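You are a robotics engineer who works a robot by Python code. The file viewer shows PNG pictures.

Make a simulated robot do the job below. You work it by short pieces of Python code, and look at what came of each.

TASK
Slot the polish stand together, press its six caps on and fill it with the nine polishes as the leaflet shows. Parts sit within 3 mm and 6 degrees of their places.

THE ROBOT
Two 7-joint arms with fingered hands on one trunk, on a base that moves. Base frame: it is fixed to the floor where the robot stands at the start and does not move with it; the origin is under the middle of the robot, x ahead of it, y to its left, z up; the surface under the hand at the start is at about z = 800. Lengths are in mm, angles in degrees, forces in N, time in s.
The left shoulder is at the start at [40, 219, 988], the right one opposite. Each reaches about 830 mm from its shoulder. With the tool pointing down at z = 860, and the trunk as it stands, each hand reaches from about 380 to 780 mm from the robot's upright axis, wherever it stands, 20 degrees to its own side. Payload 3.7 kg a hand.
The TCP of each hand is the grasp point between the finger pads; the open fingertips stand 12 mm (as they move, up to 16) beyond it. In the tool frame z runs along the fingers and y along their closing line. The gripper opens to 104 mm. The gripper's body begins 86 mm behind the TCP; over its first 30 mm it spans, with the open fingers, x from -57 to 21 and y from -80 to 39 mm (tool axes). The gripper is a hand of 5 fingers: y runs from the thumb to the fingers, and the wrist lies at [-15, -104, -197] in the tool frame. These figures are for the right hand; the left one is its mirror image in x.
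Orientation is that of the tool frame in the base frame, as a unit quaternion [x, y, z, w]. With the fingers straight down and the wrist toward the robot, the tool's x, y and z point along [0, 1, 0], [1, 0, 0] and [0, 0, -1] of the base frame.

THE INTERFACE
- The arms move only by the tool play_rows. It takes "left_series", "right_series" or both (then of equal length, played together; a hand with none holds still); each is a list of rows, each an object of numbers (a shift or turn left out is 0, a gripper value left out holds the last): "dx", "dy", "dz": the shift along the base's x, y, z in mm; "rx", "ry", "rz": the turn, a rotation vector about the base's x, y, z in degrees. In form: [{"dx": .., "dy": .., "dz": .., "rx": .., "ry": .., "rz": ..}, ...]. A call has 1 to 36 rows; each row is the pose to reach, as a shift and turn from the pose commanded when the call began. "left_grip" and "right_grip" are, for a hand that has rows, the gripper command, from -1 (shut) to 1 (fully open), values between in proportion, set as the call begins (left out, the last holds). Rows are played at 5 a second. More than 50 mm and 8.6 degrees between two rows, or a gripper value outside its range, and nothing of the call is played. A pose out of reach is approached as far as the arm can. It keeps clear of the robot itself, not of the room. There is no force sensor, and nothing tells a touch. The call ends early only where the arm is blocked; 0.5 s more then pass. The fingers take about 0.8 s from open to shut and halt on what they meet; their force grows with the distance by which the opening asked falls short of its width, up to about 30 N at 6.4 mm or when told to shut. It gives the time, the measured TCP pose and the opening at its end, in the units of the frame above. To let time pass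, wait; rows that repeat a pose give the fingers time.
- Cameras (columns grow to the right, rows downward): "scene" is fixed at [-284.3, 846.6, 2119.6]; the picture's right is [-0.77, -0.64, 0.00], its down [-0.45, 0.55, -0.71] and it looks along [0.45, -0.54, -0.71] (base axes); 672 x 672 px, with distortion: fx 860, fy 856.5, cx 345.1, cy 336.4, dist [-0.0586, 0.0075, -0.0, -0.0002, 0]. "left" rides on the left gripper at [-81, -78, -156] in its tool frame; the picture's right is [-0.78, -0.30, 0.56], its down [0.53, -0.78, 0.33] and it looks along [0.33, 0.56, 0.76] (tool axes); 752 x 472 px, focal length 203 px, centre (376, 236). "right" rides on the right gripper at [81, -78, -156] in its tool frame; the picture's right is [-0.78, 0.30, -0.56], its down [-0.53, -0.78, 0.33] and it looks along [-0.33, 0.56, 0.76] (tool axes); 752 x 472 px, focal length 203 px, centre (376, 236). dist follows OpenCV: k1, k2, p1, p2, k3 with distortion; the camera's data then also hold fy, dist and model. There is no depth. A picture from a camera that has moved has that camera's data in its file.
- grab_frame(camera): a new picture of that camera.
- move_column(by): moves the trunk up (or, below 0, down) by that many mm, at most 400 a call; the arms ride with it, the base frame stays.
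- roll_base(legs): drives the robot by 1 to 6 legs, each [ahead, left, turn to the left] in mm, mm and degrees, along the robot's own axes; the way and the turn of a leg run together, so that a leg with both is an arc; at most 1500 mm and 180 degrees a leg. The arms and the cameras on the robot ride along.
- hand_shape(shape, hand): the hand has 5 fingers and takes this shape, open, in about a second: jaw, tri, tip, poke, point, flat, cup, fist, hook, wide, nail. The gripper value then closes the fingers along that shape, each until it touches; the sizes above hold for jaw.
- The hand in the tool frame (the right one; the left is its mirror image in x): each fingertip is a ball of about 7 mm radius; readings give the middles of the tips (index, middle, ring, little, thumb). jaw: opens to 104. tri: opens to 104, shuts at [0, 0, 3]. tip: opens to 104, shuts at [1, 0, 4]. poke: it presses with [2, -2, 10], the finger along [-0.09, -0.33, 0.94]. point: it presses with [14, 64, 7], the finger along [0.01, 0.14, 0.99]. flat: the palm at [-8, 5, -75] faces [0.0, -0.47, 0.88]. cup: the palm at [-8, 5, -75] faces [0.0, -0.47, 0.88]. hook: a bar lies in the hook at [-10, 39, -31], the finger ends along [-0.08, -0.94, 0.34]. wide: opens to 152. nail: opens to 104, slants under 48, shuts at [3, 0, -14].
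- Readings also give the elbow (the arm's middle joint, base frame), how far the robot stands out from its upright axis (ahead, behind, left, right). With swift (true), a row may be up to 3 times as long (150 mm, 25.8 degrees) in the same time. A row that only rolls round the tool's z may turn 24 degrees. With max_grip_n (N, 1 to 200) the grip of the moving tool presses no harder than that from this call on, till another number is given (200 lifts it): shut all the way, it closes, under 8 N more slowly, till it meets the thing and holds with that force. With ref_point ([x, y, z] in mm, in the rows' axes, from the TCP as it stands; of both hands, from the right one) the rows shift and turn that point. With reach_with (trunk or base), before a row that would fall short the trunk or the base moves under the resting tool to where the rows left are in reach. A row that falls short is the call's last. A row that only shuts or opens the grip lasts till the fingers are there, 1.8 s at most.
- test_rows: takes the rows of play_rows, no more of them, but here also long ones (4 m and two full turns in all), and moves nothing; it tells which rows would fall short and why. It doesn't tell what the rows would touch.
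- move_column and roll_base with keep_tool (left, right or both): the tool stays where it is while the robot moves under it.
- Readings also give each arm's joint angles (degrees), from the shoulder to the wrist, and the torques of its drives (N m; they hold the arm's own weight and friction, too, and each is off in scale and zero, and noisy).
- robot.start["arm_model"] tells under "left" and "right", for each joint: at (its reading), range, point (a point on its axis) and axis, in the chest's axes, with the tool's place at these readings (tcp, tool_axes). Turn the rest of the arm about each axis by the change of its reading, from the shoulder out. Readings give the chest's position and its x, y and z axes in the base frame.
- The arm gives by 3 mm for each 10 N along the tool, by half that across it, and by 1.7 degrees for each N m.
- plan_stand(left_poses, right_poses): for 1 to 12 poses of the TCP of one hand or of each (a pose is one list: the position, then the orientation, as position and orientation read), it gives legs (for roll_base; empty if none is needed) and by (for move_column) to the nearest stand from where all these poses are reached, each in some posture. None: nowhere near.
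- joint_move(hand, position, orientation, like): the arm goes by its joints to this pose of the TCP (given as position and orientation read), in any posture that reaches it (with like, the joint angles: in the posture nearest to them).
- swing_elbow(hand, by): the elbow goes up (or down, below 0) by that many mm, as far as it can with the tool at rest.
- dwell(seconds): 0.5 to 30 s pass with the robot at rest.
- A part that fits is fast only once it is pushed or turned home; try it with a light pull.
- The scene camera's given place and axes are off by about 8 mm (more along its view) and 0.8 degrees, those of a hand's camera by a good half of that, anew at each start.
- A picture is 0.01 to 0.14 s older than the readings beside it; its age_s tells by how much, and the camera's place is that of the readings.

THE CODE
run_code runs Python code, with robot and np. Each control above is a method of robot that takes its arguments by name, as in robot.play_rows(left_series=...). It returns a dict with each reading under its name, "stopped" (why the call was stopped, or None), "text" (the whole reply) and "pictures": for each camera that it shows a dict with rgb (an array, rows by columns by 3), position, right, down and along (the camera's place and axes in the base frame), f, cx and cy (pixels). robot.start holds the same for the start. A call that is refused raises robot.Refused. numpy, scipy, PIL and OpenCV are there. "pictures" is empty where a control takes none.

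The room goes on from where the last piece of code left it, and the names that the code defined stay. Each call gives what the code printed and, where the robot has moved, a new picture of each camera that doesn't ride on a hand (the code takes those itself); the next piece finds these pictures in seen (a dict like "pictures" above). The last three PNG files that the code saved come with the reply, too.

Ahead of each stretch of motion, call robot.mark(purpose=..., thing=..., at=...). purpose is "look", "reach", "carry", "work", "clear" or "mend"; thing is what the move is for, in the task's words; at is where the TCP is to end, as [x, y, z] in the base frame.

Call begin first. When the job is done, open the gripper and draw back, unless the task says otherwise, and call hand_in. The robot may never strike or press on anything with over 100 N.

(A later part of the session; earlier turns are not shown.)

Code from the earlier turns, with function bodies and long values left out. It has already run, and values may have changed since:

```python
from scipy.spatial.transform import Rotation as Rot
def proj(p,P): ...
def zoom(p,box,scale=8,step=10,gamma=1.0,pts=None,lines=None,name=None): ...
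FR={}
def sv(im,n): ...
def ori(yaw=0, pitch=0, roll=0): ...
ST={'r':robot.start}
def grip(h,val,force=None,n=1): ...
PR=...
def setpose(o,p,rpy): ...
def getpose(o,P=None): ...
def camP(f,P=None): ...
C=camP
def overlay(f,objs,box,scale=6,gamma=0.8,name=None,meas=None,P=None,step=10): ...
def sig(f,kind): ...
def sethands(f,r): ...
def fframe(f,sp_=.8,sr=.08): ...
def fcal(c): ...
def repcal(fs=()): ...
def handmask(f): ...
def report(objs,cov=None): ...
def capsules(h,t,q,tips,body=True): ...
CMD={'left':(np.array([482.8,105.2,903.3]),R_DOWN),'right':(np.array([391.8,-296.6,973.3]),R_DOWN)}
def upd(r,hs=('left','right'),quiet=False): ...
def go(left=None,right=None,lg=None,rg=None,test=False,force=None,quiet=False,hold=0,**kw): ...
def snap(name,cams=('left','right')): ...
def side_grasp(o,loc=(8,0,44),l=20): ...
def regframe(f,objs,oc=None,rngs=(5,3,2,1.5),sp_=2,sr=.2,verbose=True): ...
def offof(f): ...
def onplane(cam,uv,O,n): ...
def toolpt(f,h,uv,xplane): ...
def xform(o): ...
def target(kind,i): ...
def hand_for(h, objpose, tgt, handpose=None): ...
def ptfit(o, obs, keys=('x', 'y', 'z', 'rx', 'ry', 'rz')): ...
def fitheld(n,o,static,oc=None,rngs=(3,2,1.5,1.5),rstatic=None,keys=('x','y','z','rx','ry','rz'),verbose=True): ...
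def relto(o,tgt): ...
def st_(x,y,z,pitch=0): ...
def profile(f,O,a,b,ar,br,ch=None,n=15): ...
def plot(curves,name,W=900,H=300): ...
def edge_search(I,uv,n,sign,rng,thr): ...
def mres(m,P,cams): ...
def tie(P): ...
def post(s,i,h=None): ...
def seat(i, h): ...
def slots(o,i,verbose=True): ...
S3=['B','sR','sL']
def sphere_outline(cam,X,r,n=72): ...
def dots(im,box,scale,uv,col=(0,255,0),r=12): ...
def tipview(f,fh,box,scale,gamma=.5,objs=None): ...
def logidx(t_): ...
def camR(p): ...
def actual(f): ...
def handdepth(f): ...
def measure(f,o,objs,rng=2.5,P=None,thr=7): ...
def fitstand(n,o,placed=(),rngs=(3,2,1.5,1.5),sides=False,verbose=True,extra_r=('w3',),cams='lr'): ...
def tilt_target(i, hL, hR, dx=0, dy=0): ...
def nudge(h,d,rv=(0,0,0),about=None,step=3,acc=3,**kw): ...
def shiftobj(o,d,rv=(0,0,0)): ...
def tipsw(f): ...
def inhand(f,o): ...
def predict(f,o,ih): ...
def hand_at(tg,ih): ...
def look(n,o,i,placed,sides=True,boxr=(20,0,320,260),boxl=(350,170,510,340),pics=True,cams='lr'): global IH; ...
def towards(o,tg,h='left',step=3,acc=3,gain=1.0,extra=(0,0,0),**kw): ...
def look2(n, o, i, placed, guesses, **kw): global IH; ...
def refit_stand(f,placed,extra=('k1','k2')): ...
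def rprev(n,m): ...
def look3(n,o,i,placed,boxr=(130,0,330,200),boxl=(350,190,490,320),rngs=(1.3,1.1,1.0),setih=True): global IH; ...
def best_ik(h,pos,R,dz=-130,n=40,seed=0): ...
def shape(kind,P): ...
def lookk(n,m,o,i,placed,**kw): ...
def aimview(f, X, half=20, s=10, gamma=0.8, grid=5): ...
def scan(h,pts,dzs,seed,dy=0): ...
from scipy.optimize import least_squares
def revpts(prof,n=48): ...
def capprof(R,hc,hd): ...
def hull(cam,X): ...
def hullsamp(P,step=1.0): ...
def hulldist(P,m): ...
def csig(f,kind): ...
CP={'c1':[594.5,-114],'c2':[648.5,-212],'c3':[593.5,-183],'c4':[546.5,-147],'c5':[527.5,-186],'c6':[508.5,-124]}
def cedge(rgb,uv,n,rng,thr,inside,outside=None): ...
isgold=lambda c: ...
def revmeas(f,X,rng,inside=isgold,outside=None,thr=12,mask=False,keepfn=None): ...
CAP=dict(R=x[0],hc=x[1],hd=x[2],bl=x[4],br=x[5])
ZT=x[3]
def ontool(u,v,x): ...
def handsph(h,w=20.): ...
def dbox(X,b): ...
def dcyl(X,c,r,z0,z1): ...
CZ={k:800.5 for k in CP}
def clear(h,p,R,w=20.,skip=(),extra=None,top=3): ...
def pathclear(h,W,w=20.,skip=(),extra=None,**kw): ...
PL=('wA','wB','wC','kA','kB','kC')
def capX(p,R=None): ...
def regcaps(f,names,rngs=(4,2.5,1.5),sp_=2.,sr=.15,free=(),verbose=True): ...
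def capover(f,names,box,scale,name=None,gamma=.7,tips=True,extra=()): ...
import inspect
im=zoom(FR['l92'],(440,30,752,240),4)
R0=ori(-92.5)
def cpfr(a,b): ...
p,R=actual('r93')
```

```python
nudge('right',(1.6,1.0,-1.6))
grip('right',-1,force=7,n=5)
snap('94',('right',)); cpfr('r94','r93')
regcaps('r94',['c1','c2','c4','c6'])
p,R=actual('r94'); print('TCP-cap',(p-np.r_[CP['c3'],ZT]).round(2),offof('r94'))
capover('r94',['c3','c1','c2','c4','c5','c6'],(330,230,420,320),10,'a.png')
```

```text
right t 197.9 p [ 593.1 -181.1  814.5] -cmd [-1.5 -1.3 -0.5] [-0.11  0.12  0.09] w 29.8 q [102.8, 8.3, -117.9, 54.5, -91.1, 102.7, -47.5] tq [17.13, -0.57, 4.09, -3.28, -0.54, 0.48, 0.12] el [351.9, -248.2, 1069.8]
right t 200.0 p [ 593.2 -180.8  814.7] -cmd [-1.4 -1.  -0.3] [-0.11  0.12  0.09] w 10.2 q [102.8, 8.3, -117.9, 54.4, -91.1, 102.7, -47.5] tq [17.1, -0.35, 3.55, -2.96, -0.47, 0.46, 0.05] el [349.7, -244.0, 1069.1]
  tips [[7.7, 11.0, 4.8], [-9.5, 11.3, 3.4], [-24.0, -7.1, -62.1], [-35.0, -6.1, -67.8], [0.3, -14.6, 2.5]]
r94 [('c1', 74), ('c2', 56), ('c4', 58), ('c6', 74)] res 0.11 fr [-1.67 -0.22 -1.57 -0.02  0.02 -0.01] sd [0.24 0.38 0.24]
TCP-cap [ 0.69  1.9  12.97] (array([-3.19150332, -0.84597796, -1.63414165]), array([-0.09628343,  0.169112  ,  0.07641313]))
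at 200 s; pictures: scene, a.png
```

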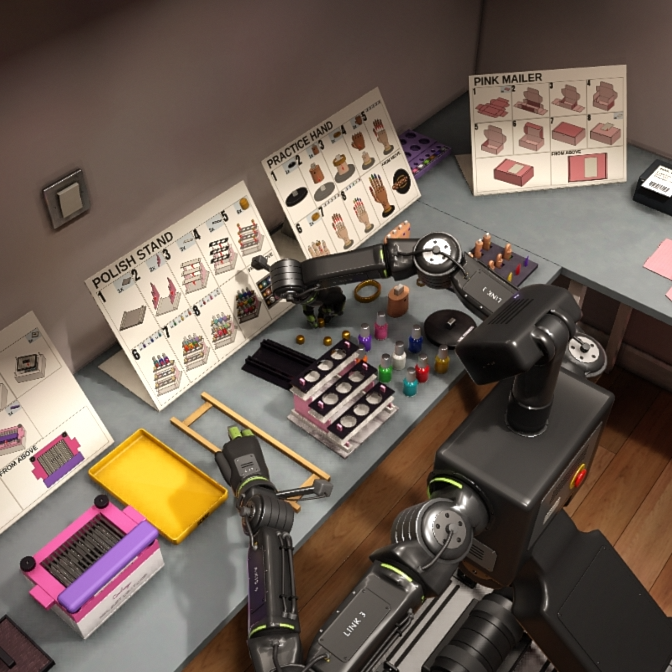

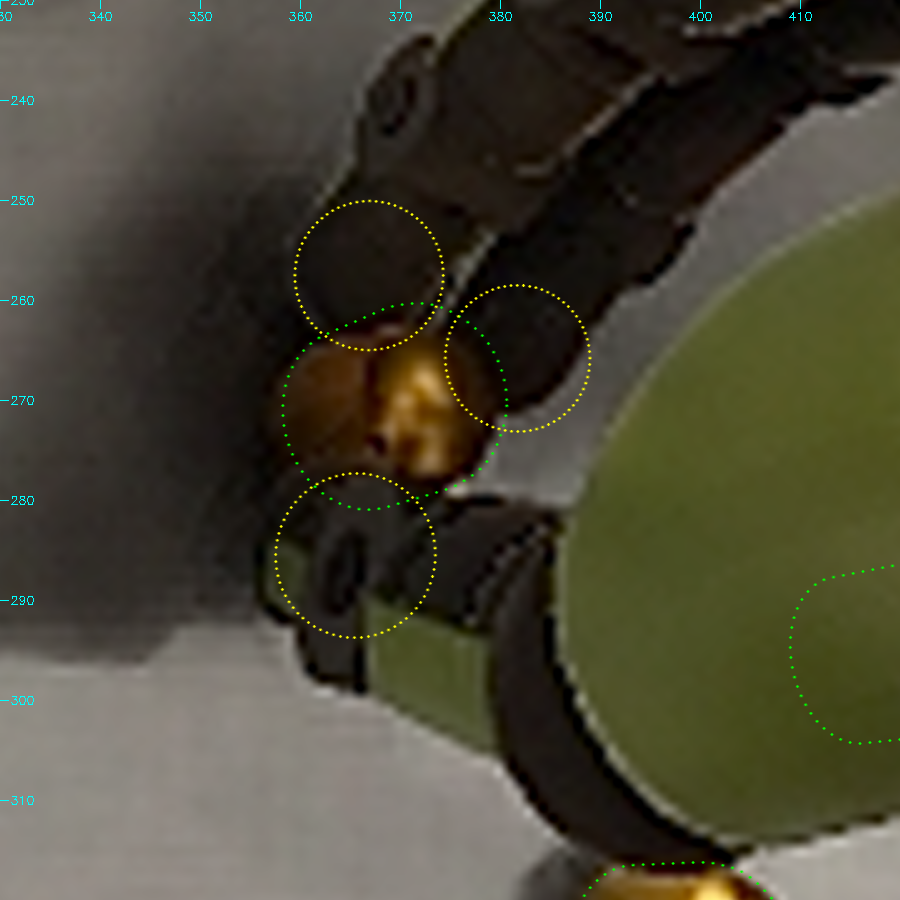

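```python
robot.mark(purpose='carry',thing='gold cap 1',at=[351,54,868])
p0=CMD['right'][0].copy()
go(right=[(p0+[0,0,10],R0,5),(p0+[-3,3,35],R0,12)],acc=4)
snap('95',('right',)); cpfr('r95','r94')
regcaps('r95',['c1','c2','c4','c6'])
print(ST['r']['right_fingertips'])
p,R=actual('r95')
capover('r95',['c1','c2','c4','c5','c6'],(330,230,420,320),10,'a.png',extra=[capX(p+np.array([0,0,-12.97])+R.apply([-0.9,-0.3,0]))])
sv(zoom(FR['r95'],(345,245,395,295),18,gamma=.5),'b.png')
```

```text
right t 201.7 p [ 590.2 -176.3  851.1] -cmd [-1.4  0.5  1.1] [-0.11  0.12  0.09] w 9.2 q [106.1, 8.3, -116.8, 54.6, -90.0, 105.6, -48.9] tq [16.91, -0.79, 3.66, -3.26, -0.47, 0.55, 0.06] el [347.3, -247.2, 1087.9]
r95 [('c1', 66), ('c2', 56), ('c4', 57), ('c6', 64)] res 0.1 fr [-0.8  -0.03 -2.38  0.01  0.05  0.06] sd [0.35 0.48 0.3 ]
[[8.4, 9.7, 4.1], [-9.5, 11.3, 3.4], [-25.2, -3.9, -64.2], [-36.6, -6.8, -70.9], [0.3, -14.6, 2.5]]
at 202 s; pictures: scene, a.png, b.png
```

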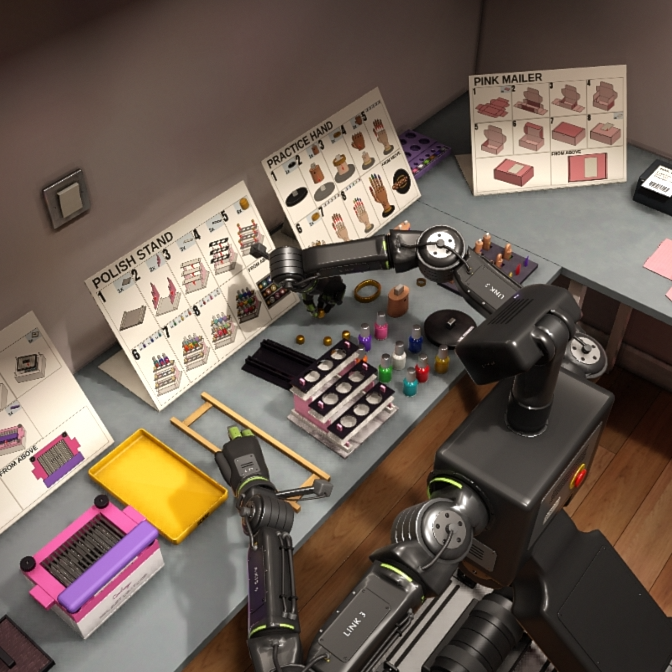

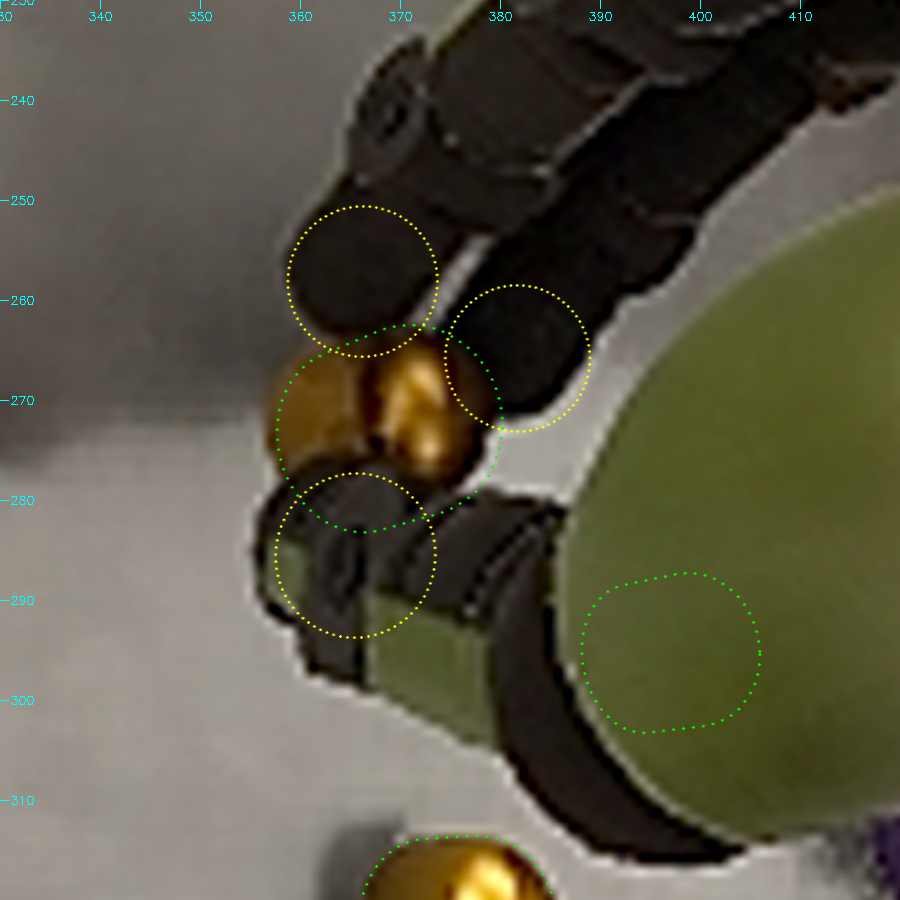

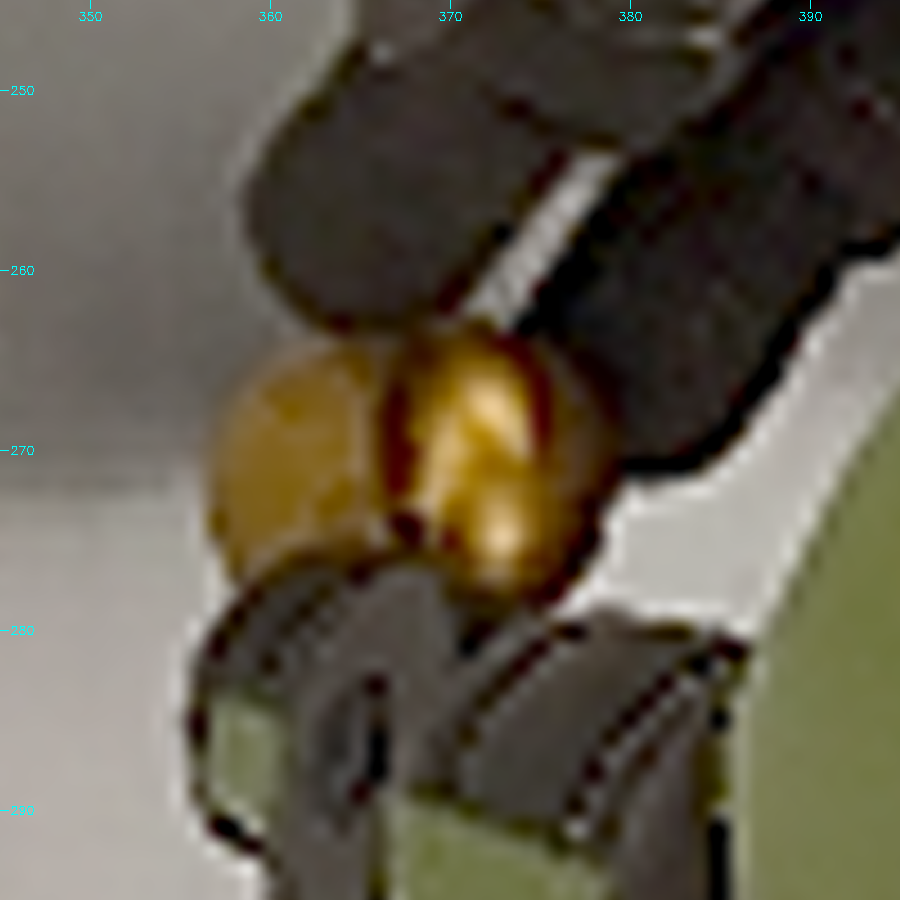

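```python
capS=np.array([[0,1,5,9.],[0,1,9,9.]])
CP0=dict(CP); CP.pop('c3'); 
tp=post('sL',0); print(tp, PR['ht'],PR['hs'],PR['wt'])
W=[(np.array([560,-150,915.]),R0,35),(np.array([470,-70,962.]),R0,40),(np.array([375,30,950.]),R0,40),(np.array([353,55.5,915.]),R0,25),(np.array([353,55.5,889.]),R0,12)]
pathclear('right',W,w=10,extra=capS)
go(right=W,test=True)
```

```text
[351.60509652  54.24175667 865.47215802] 33.75152092198646 19.724593297432307 3.869130762896674
45c4 56c4 74pur 73kC 47kC 31kC 26sR 24kC 25kC 38kC 34sL 24kB 18kB 11kB 6sL
15 rows: every row is in reach
right fingertips at the last pose, as now bent (base frame): [[361.0, 44.0, 885.0], [343.0, 43.0, 885.0], [328.0, 60.0, 954.0], [316.0, 62.0, 960.0], [354.0, 69.0, 886.0]]
at 202 s; pictures: scene
```

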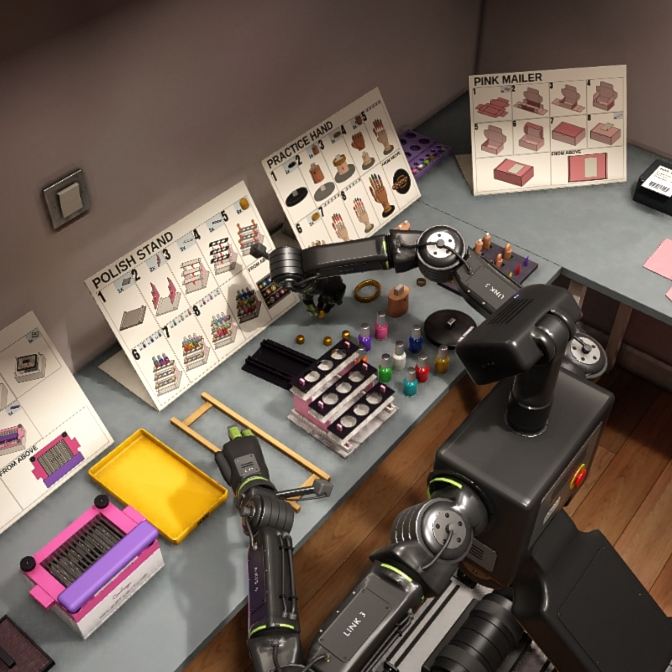

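```python
go(right=W)
snap('96'); cpfr('l96','l92'); cpfr('r96','r95')
im=zoom(FR['l96'],(500,40,680,200),6); sv(im,'a.png')
im=zoom(FR['r96'],(290,130,490,340),5); sv(im,'b.png')
```

```text
right t 205.2 p [352.9  56.2 887. ] -cmd [-0.1  0.7 -2. ] [-0.11  0.    0.09] w 9.2 q [116.3, -13.0, -102.1, 81.1, -60.8, 114.5, 0.7] tq [12.35, 2.69, 4.87, -2.8, 0.06, 0.83, 0.06] el [316.6, -126.8, 1138.8]
at 205 s; pictures: scene, a.png, b.png
```

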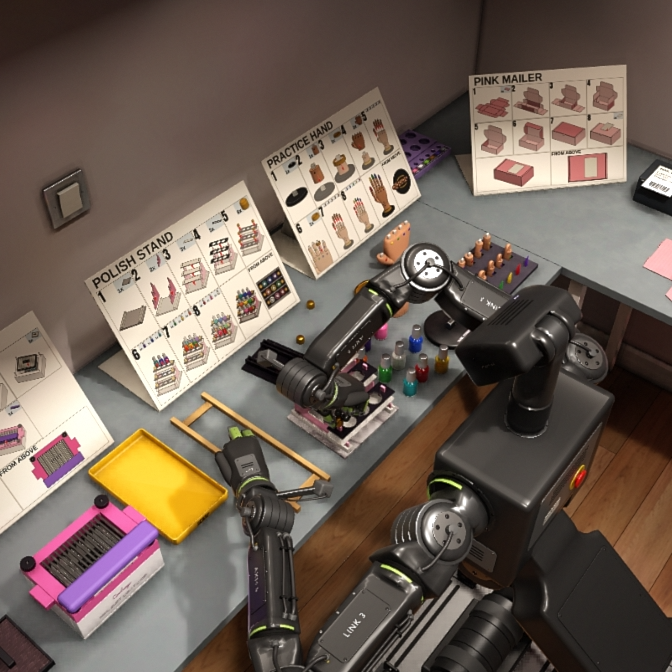

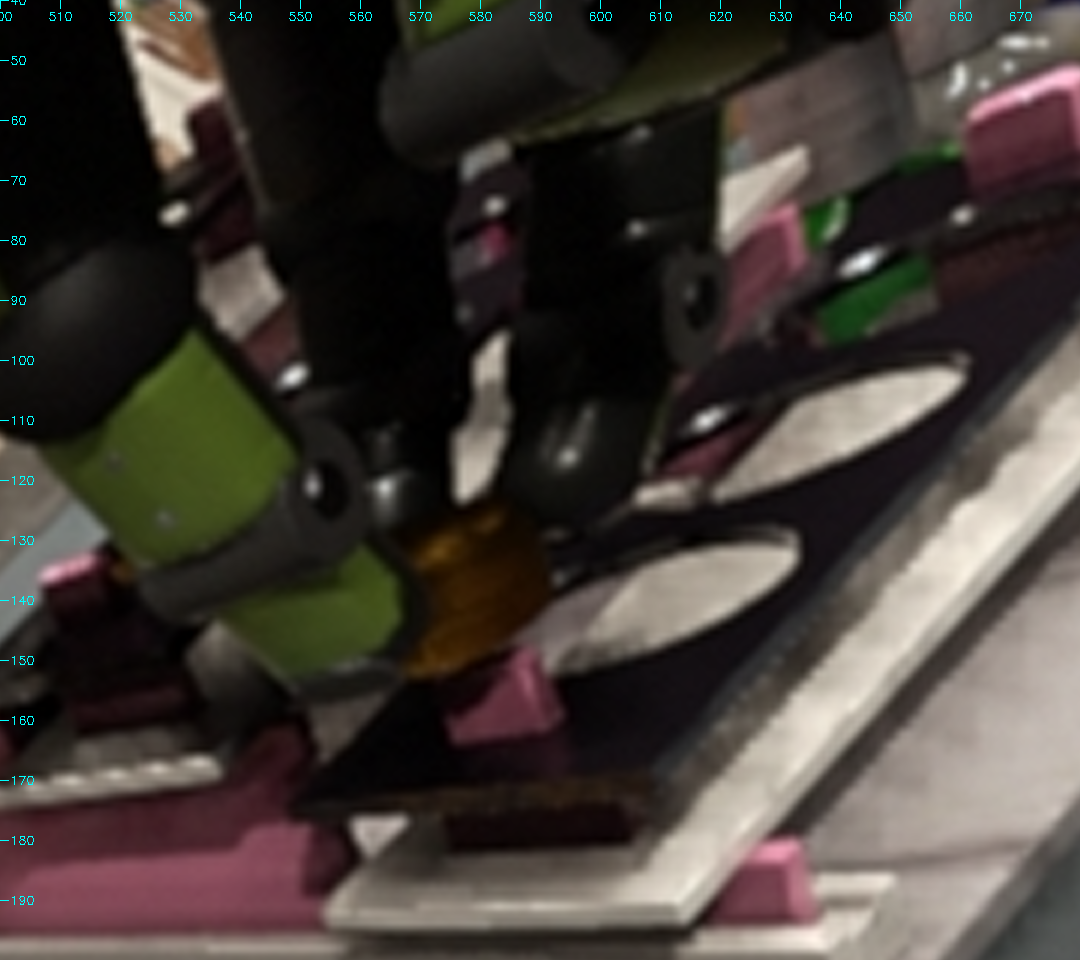

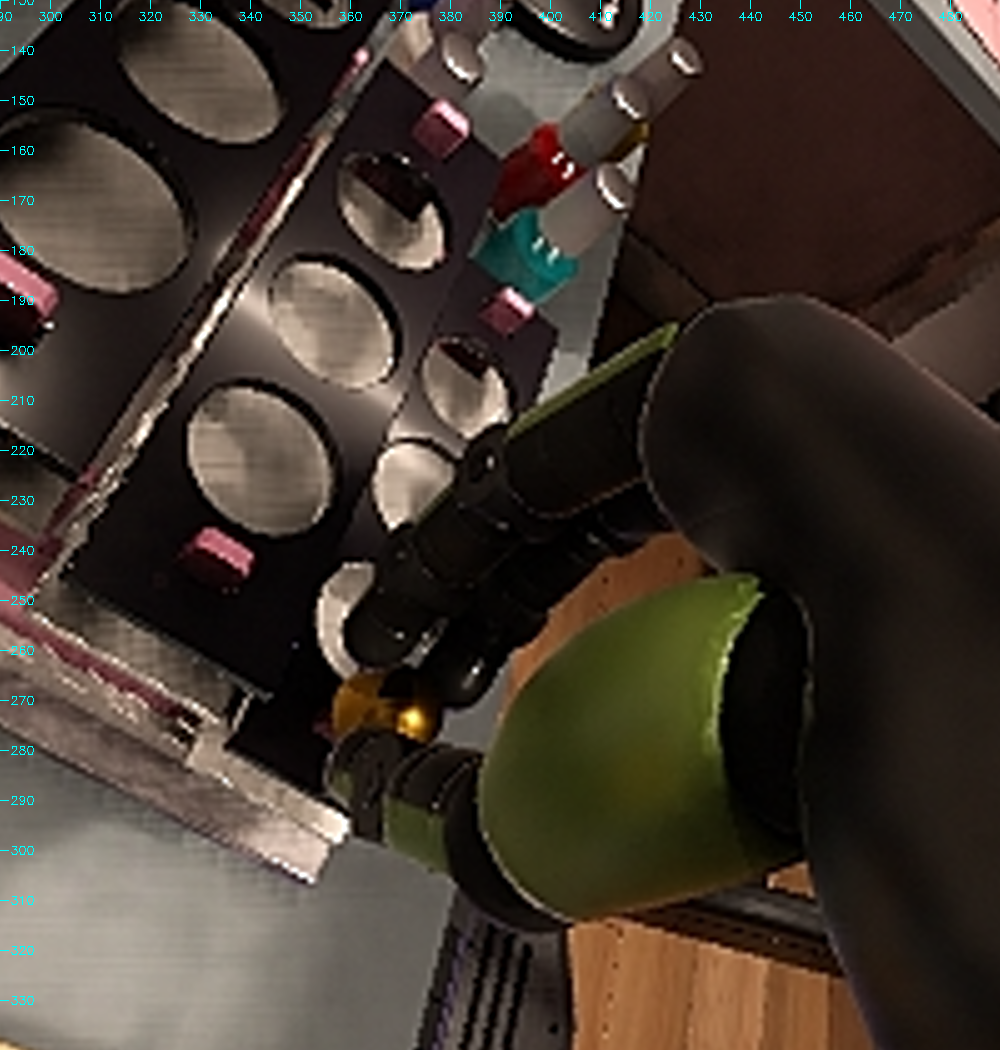

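```python
ALL9=S3+list(PL)
regframe('r96',ALL9,rngs=(4,3,2,1.5)); regframe('l96',ALL9,rngs=(2,1.5,1.5))
print([round(PR['fr.r96.%d'%i],2) for i in range(6)],[round(PR['fr.l96.%d'%i],2) for i in range(6)])
p,R=actual('r96'); print(p,offof('r96'), p-tp)
cp=p+R.apply([0.3,1.2,13.0])
for f,box,s,nm in (('l96',(500,90,660,200),7,'a.png'),('r96',(290,170,440,320),7,'b.png')):
    im=overlay(f,ALL9,box,s); dots(im,box,s,hullsamp(hull(C(f),capX(cp))[0])[0],(0,255,0)); sv(im,nm)
```

```text
r96 B:143/166(0.32) sR:55/64(0.40) sL:72/88(0.45) wA:2/2(0.42) wB:80/81(0.22) wC:15/53(0.30) kA:88/100(0.24) kB:284/340(0.20) kC:339/429(0.17)
l96 B:157/521(0.46) sR:29/52(0.21) sL:61/168(0.60) wA:45/208(0.55) wB:8/72(0.53) wC:30/78(0.28) kA:181/497(0.26) kB:15/61(0.19) kC:30/113(0.75)
[0.26, 0.6, 0.03, -0.14, -0.23, 0.14] [1.71, -1.77, -3.92, -0.33, 0.06, -0.1]
[352.59197152  55.93160183 885.92989793] (array([-0.40802848,  0.43160183, -3.07010207]), array([-0.20918001, -0.17180676,  0.10961554])) [ 0.986875    1.68984516 20.45773991]
at 205 s; pictures: a.png, b.png
```

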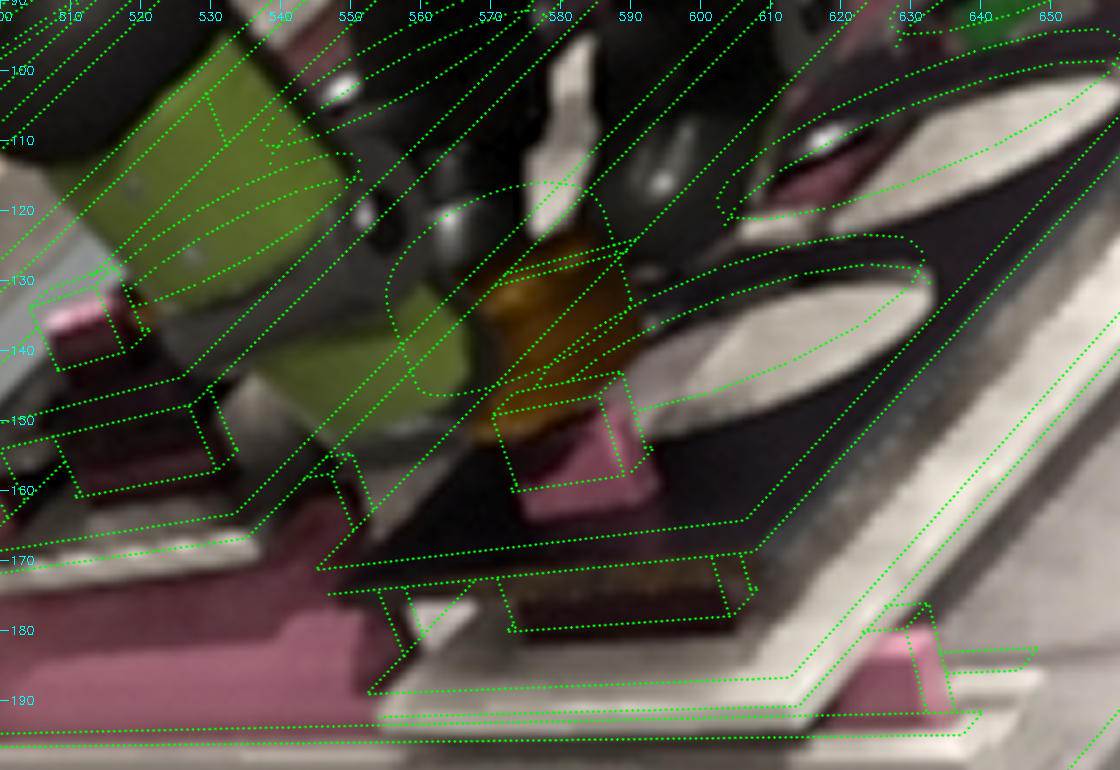

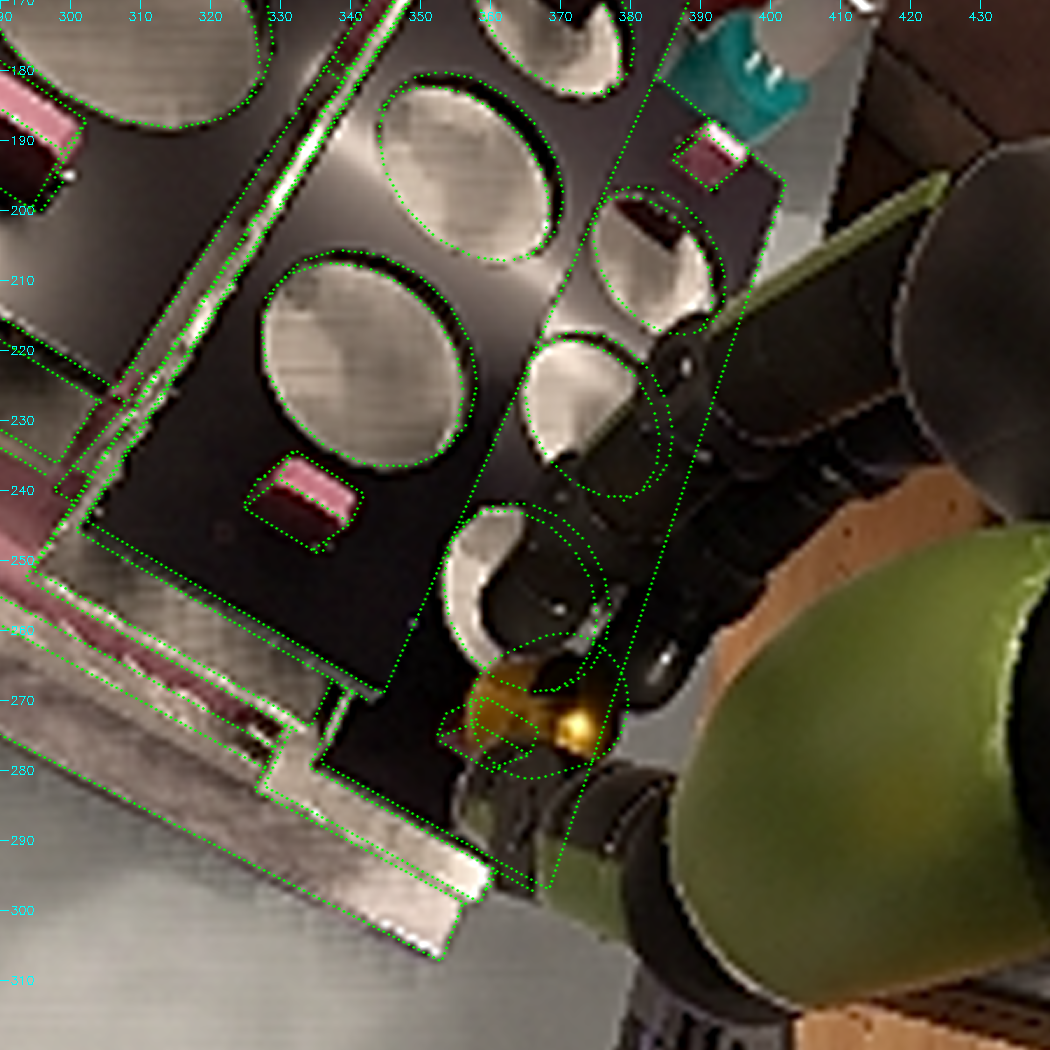

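```python
for i in range(6): PR['fr.l96.%d'%i]=0.
regframe('l96',ALL9,rngs=(4,3,2,1.5,1.5))
print([round(PR['fr.l96.%d'%i],2) for i in range(6)],[round(PR['fr.l92.%d'%i],2) for i in range(6)])
print(FR['l96']['position'],FR['l92']['position'],FR['l96']['along'],FR['l92']['along'])
box=(440,30,752,240)
im=overlay('l96',ALL9,box,4); dots(im,box,4,hullsamp(hull(C('l96'),capX(cp))[0])[0],(0,255,255)); sv(im,'a.png')
box=(540,105,630,185)
im=overlay('l96',ALL9,box,11); dots(im,box,11,hullsamp(hull(C('l96'),capX(cp))[0])[0],(0,255,255)); sv(im,'b.png')
```

```text
l96 B:371/530(0.20) sR:50/52(0.30) sL:79/162(0.39) wA:180/206(0.26) wB:59/88(0.31) wC:61/79(0.23) kA:347/506(0.23) kB:24/63(0.26) kC:86/116(0.36)
[1.24, -2.2, 0.63, -0.01, 0.04, -0.04] [0.58, -0.35, -2.18, 0.01, 0.03, -0.01]
[247.3 239.9 970. ] [248.9 238.4 973.1] [ 0.9297 -0.1489 -0.3367] [ 0.9276 -0.1509 -0.3419]
at 205 s; pictures: a.png, b.png
```

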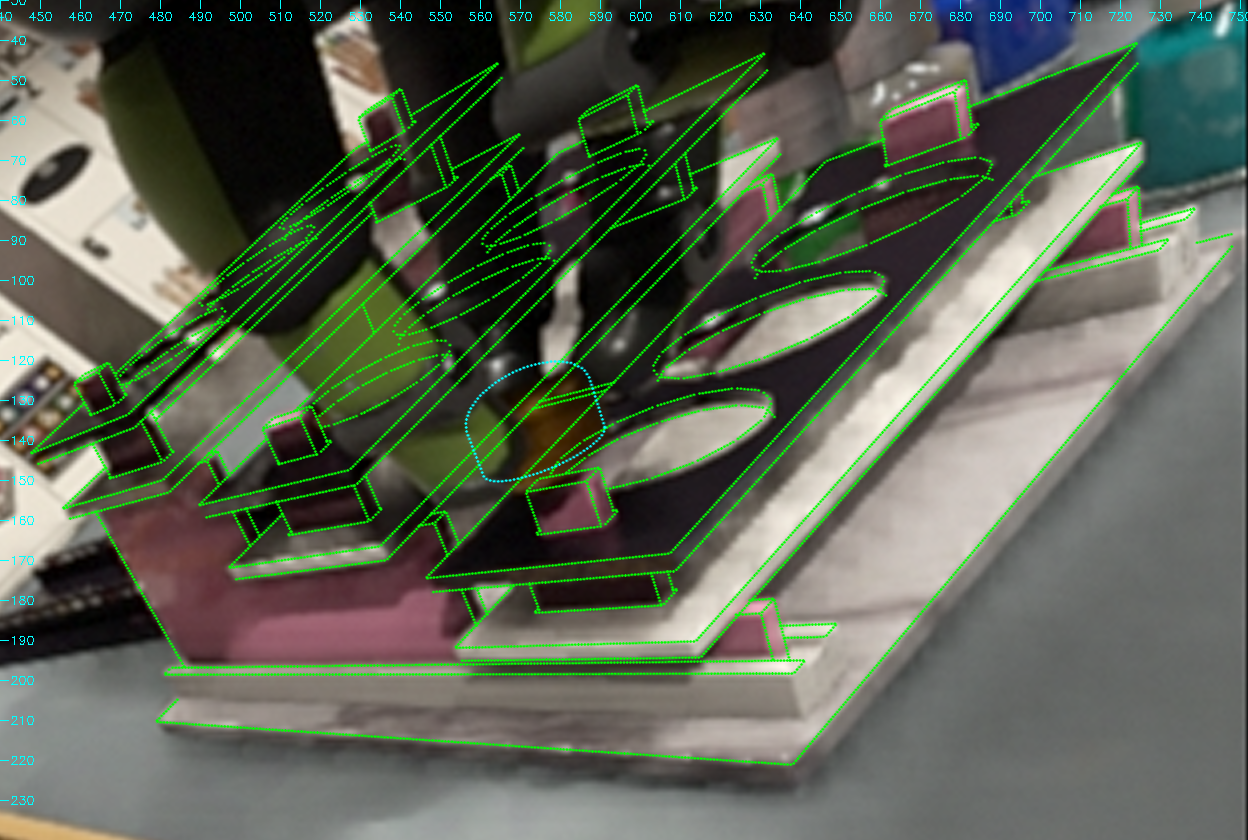

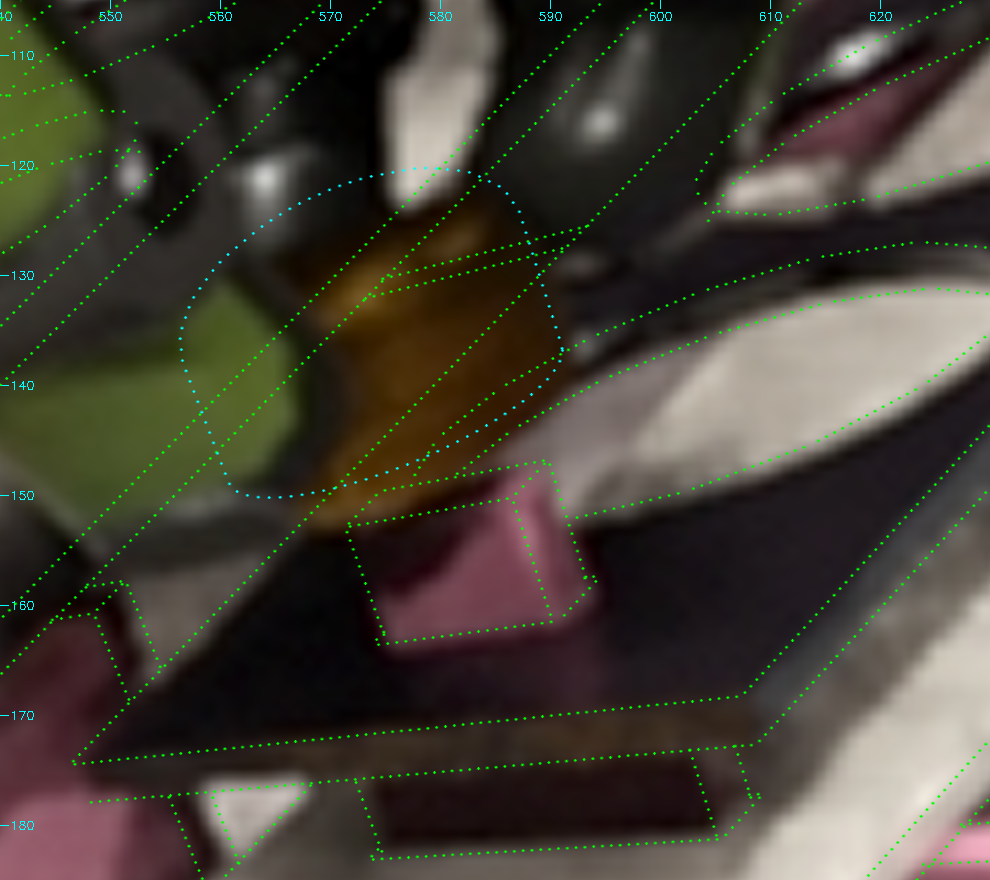

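```python
sv(zoom(FR['l96'],(555,112,605,167),18,gamma=.45),'a.png')
sv(zoom(FR['r96'],(345,250,395,295),18,gamma=.45),'b.png')
```

```text
at 205 s; pictures: a.png, b.png
```

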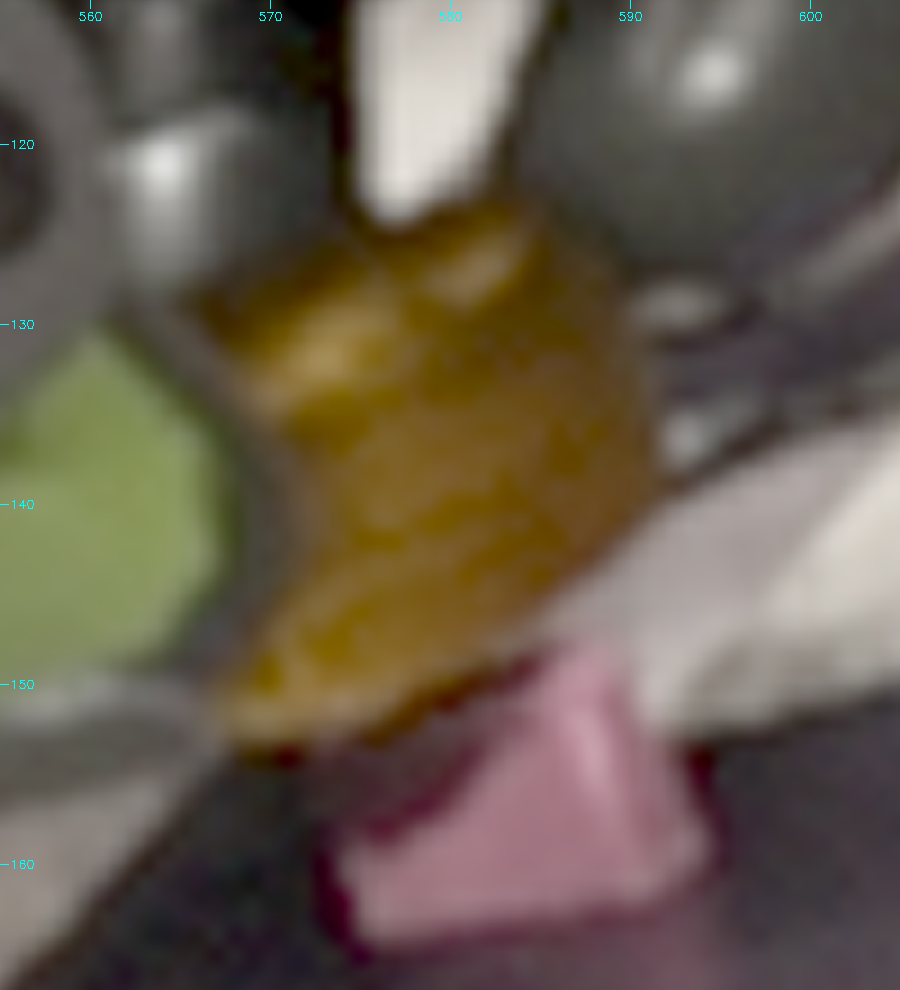

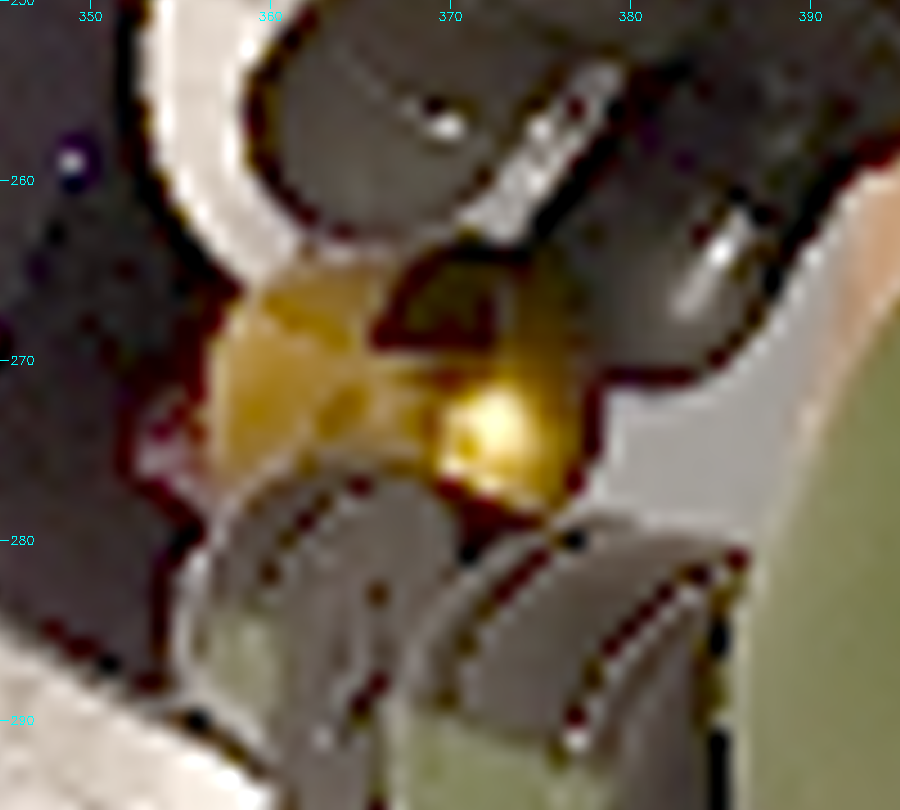

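```python
def angin(n,rs):
    a=np.degrees(np.arctan2(n[:,1],n[:,0]))%360; ok=np.zeros(len(a),bool)
    for lo,hi in rs: ok|=((a-lo)%360)<=((hi-lo)%360)
    return ok
FLIP=Rot.from_euler('x',180,degrees=True)
def heldpose(x,fr):
    p,R=actual(fr); return p+R.apply(x[:3]),R*Rot.from_rotvec(np.radians([x[3],x[4],0]))*FLIP
def tipocc(f,fr,X3,uv,r=8.5):
    p,R=actual(fr); T=R.apply(FR[fr]['tips'])+p; c=C(f)['position']; ok=np.ones(len(uv),bool)
    d=X3-c; L=np.linalg.norm(d,axis=1); d=d/L[:,None]
    for i in(0,1,4):
        s=(T[i]-c)@d.T; dist=np.linalg.norm(T[i]-c-s[:,None]*d,axis=1); ok&=~((dist<r)&(s<L+1))
    return ok
def fitheld(views,x0,sd=(1.5,1.5,1.5,4,4),rngs=(3,2,1.5),Xf=None,inside=None,verbose=True,bias=None):
    # views: list of (frame, right-hand frame at the same time, normal ranges or None)
    Xf=Xf or capX; inside=inside or isgold
    x=np.array(x0,float); x0=x.copy(); sd=np.array(sd,float)
    for rng in rngs:
        obs=[]
        for f,fr,rs in views:
            m=revmeas(f,Xf(*heldpose(x,fr)),rng,inside=inside,thr=5,keepfn=lambda X3,uv,n:(angin(n,rs) if rs else True)&tipocc(f,fr,X3,uv))
            if m is not None and len(m[0])>3: obs.append((f,fr,m[0]))
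        def res(x): return np.concatenate([(hulldist(hull(C(f),Xf(*heldpose(x,fr)))[0],m)-(CAP['bl' if f[0]=='l' else 'br'] if bias is None else bias))/.6 for f,fr,m in obs]+[(x-x0)/sd])
        s=least_squares(res,x,loss='soft_l1',f_scale=1.); x=s.x
    if verbose: print([(f,len(m)) for f,fr,m in obs],'res',(np.median(np.abs(s.fun))*.6).round(2),'x',x.round(2),'sd',np.sqrt(np.diag(np.linalg.inv(s.jac.T@s.jac))).round(2))
    return x,obs
def showheld(x,obs,half=26,s=12,name='a.png',Xf=None,objs=None,gamma=.5):
    Xf=Xf or capX; ims=[]
    for f,fr,m in obs:
        P=hullsamp(hull(C(f),Xf(*heldpose(x,fr)))[0])[0]; c=P.mean(0).round(); box=(c[0]-half,c[1]-half,c[0]+half,c[1]+half)
        im=overlay(f,objs,box,s,gamma) if objs else zoom(FR[f],box,s,gamma=gamma); dots(im,box,s,P,(0,255,255)); dots(im,box,s,m,(255,0,0)); ims.append(im)
    sv(np.hstack(ims),name)
RS_R=[(155,250),(0,55),(262,280)]
xh,obs=fitheld([('r95','r95',RS_R),('r96','r96',RS_R),('l96','r96',None)],[0.3,0.,14.5,0,0],rngs=(4,3,2,1.5))
showheld(xh,obs,half=22,s=10)
c,Rc=heldpose(xh,'r96'); print('cap base - tip top',(c-tp).round(2),'axis',Rc.apply([0,0,1]).round(3))
```

```text
[('r95', 15), ('r96', 16), ('l96', 43)] res 0.24 x [-0.51  0.82 14.91 -6.19 -0.01] sd [0.18 0.29 0.2  2.5  1.78]
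cap base - tip top [0.49 0.83 5.55] axis [0.002 0.111 0.994]
at 205 s; pictures: a.png
```

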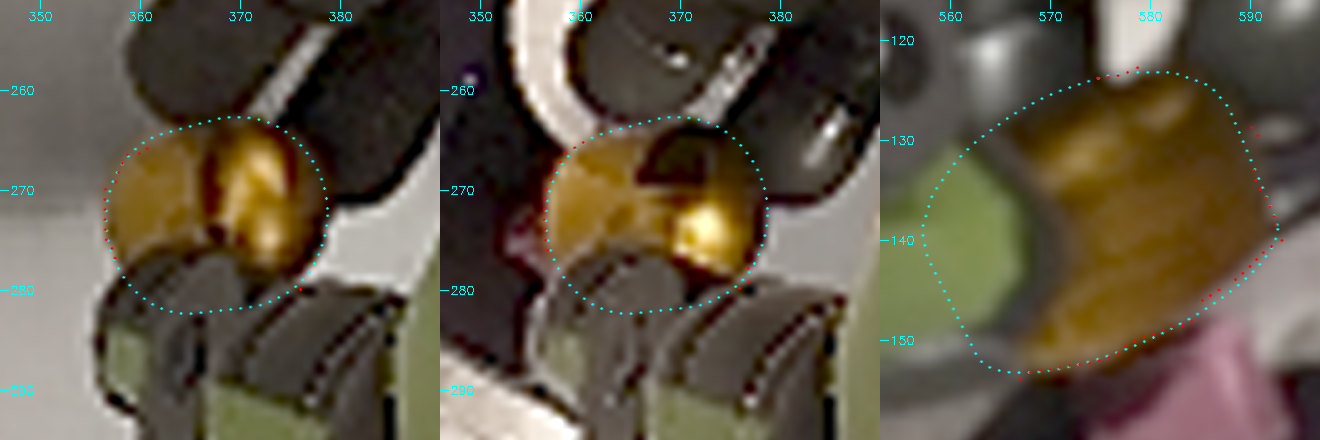

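```python
def lookst(n,prev=None,verbose=False):
    snap(n)
    for c in 'lr':
        for i in range(6): PR['fr.%s%s.%d'%(c,n,i)]=0.
    if prev:
        # start the left frame from the camera pose of the last one
        cl=camP('l'+prev); d=cl['position']-camP('l'+n)['position']
        cpfr('r'+n,'r'+prev); cpfr('l'+n,'l'+prev)
    regframe('r'+n,ALL9,rngs=(3,2,1.5),verbose=verbose); regframe('l'+n,ALL9,rngs=(3,2,1.5,1.5),verbose=verbose)
    print('fr r',[round(PR['fr.r%s.%d'%(n,i)],2) for i in range(6)],'l',[round(PR['fr.l%s.%d'%(n,i)],2) for i in range(6)],'off',offof('r'+n)[0].round(2))
nudge('right',(-0.8,-1.1,-4.5))
lookst('97','96',True)
xh2,obs=fitheld([('r97','r97',RS_R),('l97','r97',None)],xh,rngs=(2,1.5))
showheld(xh2,obs,half=30,s=10,objs=['sL','kA'])
c,Rc=heldpose(xh2,'r97'); print('cap base - tip top',(c-tp).round(2),'axis',Rc.apply([0,0,1]).round(3))
```

```text
right t 205.9 p [351.8  53.1 883.1] -cmd [-0.4 -1.3 -1.4] [-0.11  0.    0.09] w 9.1 q [116.0, -12.6, -102.3, 82.1, -60.9, 114.0, 1.1] tq [12.37, 3.35, 4.69, -3.16, 0.09, 0.72, 0.14] el [319.3, -131.2, 1139.3]
r97 B:158/167(0.34) sR:59/64(0.45) sL:69/92(0.37) wA:1/1(0.68) wB:81/82(0.14) wC:22/56(0.22) kA:92/103(0.20) kB:286/347(0.21) kC:348/441(0.19)
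l97 B:367/511(0.19) sR:33/33(0.27) sL:76/156(0.31) wA:175/207(0.24) wB:44/59(0.27) wC:62/79(0.31) kA:306/453(0.22) kB:21/61(0.18) kC:83/117(0.37)
fr r [0.13, 1.72, -1.47, -0.08, -0.2, 0.1] l [1.17, -2.11, 0.49, -0.03, 0.05, -0.05] off [-0.43 -0.62 -1.54]
[('r97', 16), ('l97', 40)] res 0.22 x [-0.14  0.92 14.81 -7.22  0.96] sd [0.23 0.38 0.22 2.4  2.08]
cap base - tip top [ 0.04 -1.42  2.69] axis [-0.015  0.129  0.992]
at 206 s; pictures: scene, a.png
```

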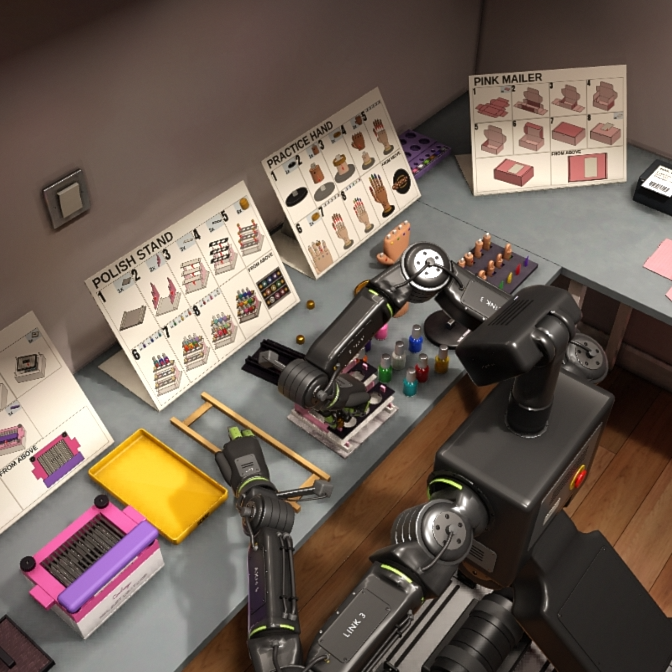

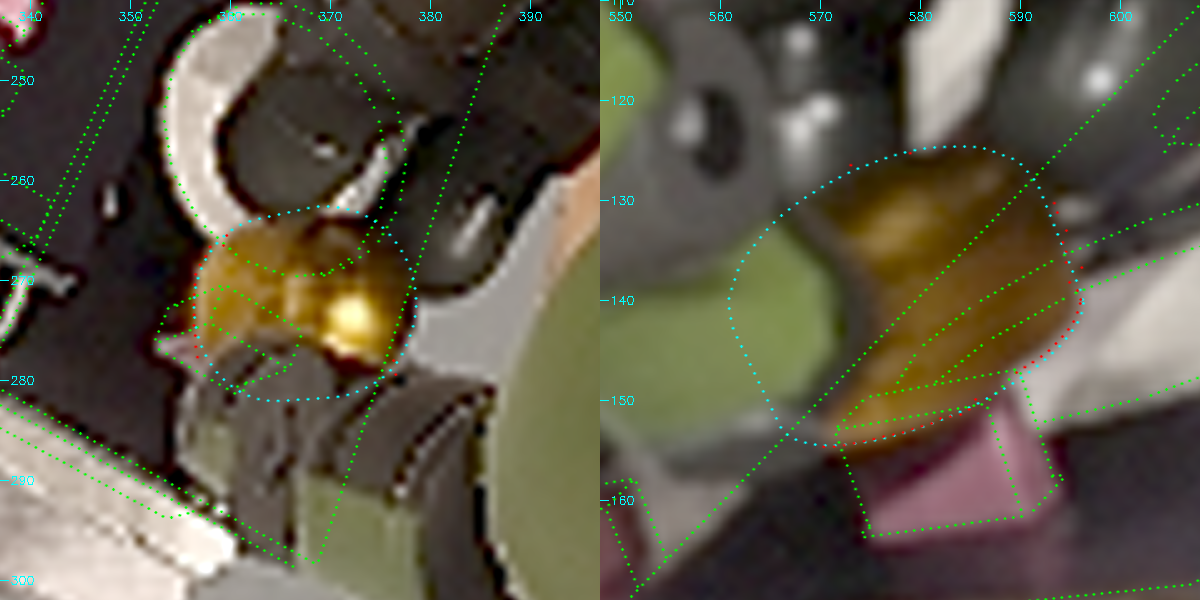

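```python
views=[('r95','r95',RS_R),('r96','r96',RS_R),('r97','r97',RS_R),('l96','r96',None),('l97','r97',None)]
xa,obsa=fitheld(views,np.r_[xh2[:3],0,0],sd=(2,2,2,.01,.01),rngs=(2,1.5))
xb,obsb=fitheld(views,np.r_[xh2[:3],0,0],sd=(2,2,2,20,20),rngs=(2,1.5))
ims=[]
def circ(c,Rc,h,r): 
    a=np.linspace(0,2*np.pi,60); return c+Rc.apply(np.stack([r*np.cos(a),r*np.sin(a),h+0*a],1))
box=(350,255,386,288)
for f,x in (('r93',None),('r95',xa),('r95',xb)):
    c,Rc=(np.r_[CP0['c3'],ZT],Rot.identity()) if x is None else heldpose(x,f)
    im=zoom(FR[f],box,12,gamma=.55); dots(im,box,12,hullsamp(hull(C(f),capX(c,Rc))[0])[0],(0,255,255)); dots(im,box,12,proj(C(f),circ(c,Rc,CAP['hc'],CAP['R'])),(0,255,0)); ims.append(im)
i1=np.hstack(ims); ims=[]
box=(556,120,602,160)
for x in (xa,xb):
    c,Rc=heldpose(x,'r97'); print((c-tp).round(2)); f='l97'
    im=zoom(FR[f],box,14,gamma=.45); dots(im,box,14,hullsamp(hull(C(f),capX(c,Rc))[0])[0],(0,255,255)); dots(im,box,14,proj(C(f),circ(c,Rc,CAP['hc'],CAP['R'])),(0,255,0)); ims.append(im)
sv(i1,'a.png'); sv(np.hstack(ims),'b.png')
```

```text
[('r95', 16), ('r96', 17), ('r97', 14), ('l96', 41), ('l97', 43)] res 0.39 x [-0.41  0.33 15.24 -0.    0.  ] sd [0.08 0.16 0.11 0.01 0.01]
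[('r95', 14), ('r96', 16), ('r97', 15), ('l96', 43), ('l97', 41)] res 0.25 x [-0.24  1.09 14.76 -8.5   0.87] sd [0.17 0.28 0.17 2.22 1.61]
[-0.21 -0.83  2.25]
[-0.07 -1.59  2.74]
at 206 s; pictures: a.png, b.png
```

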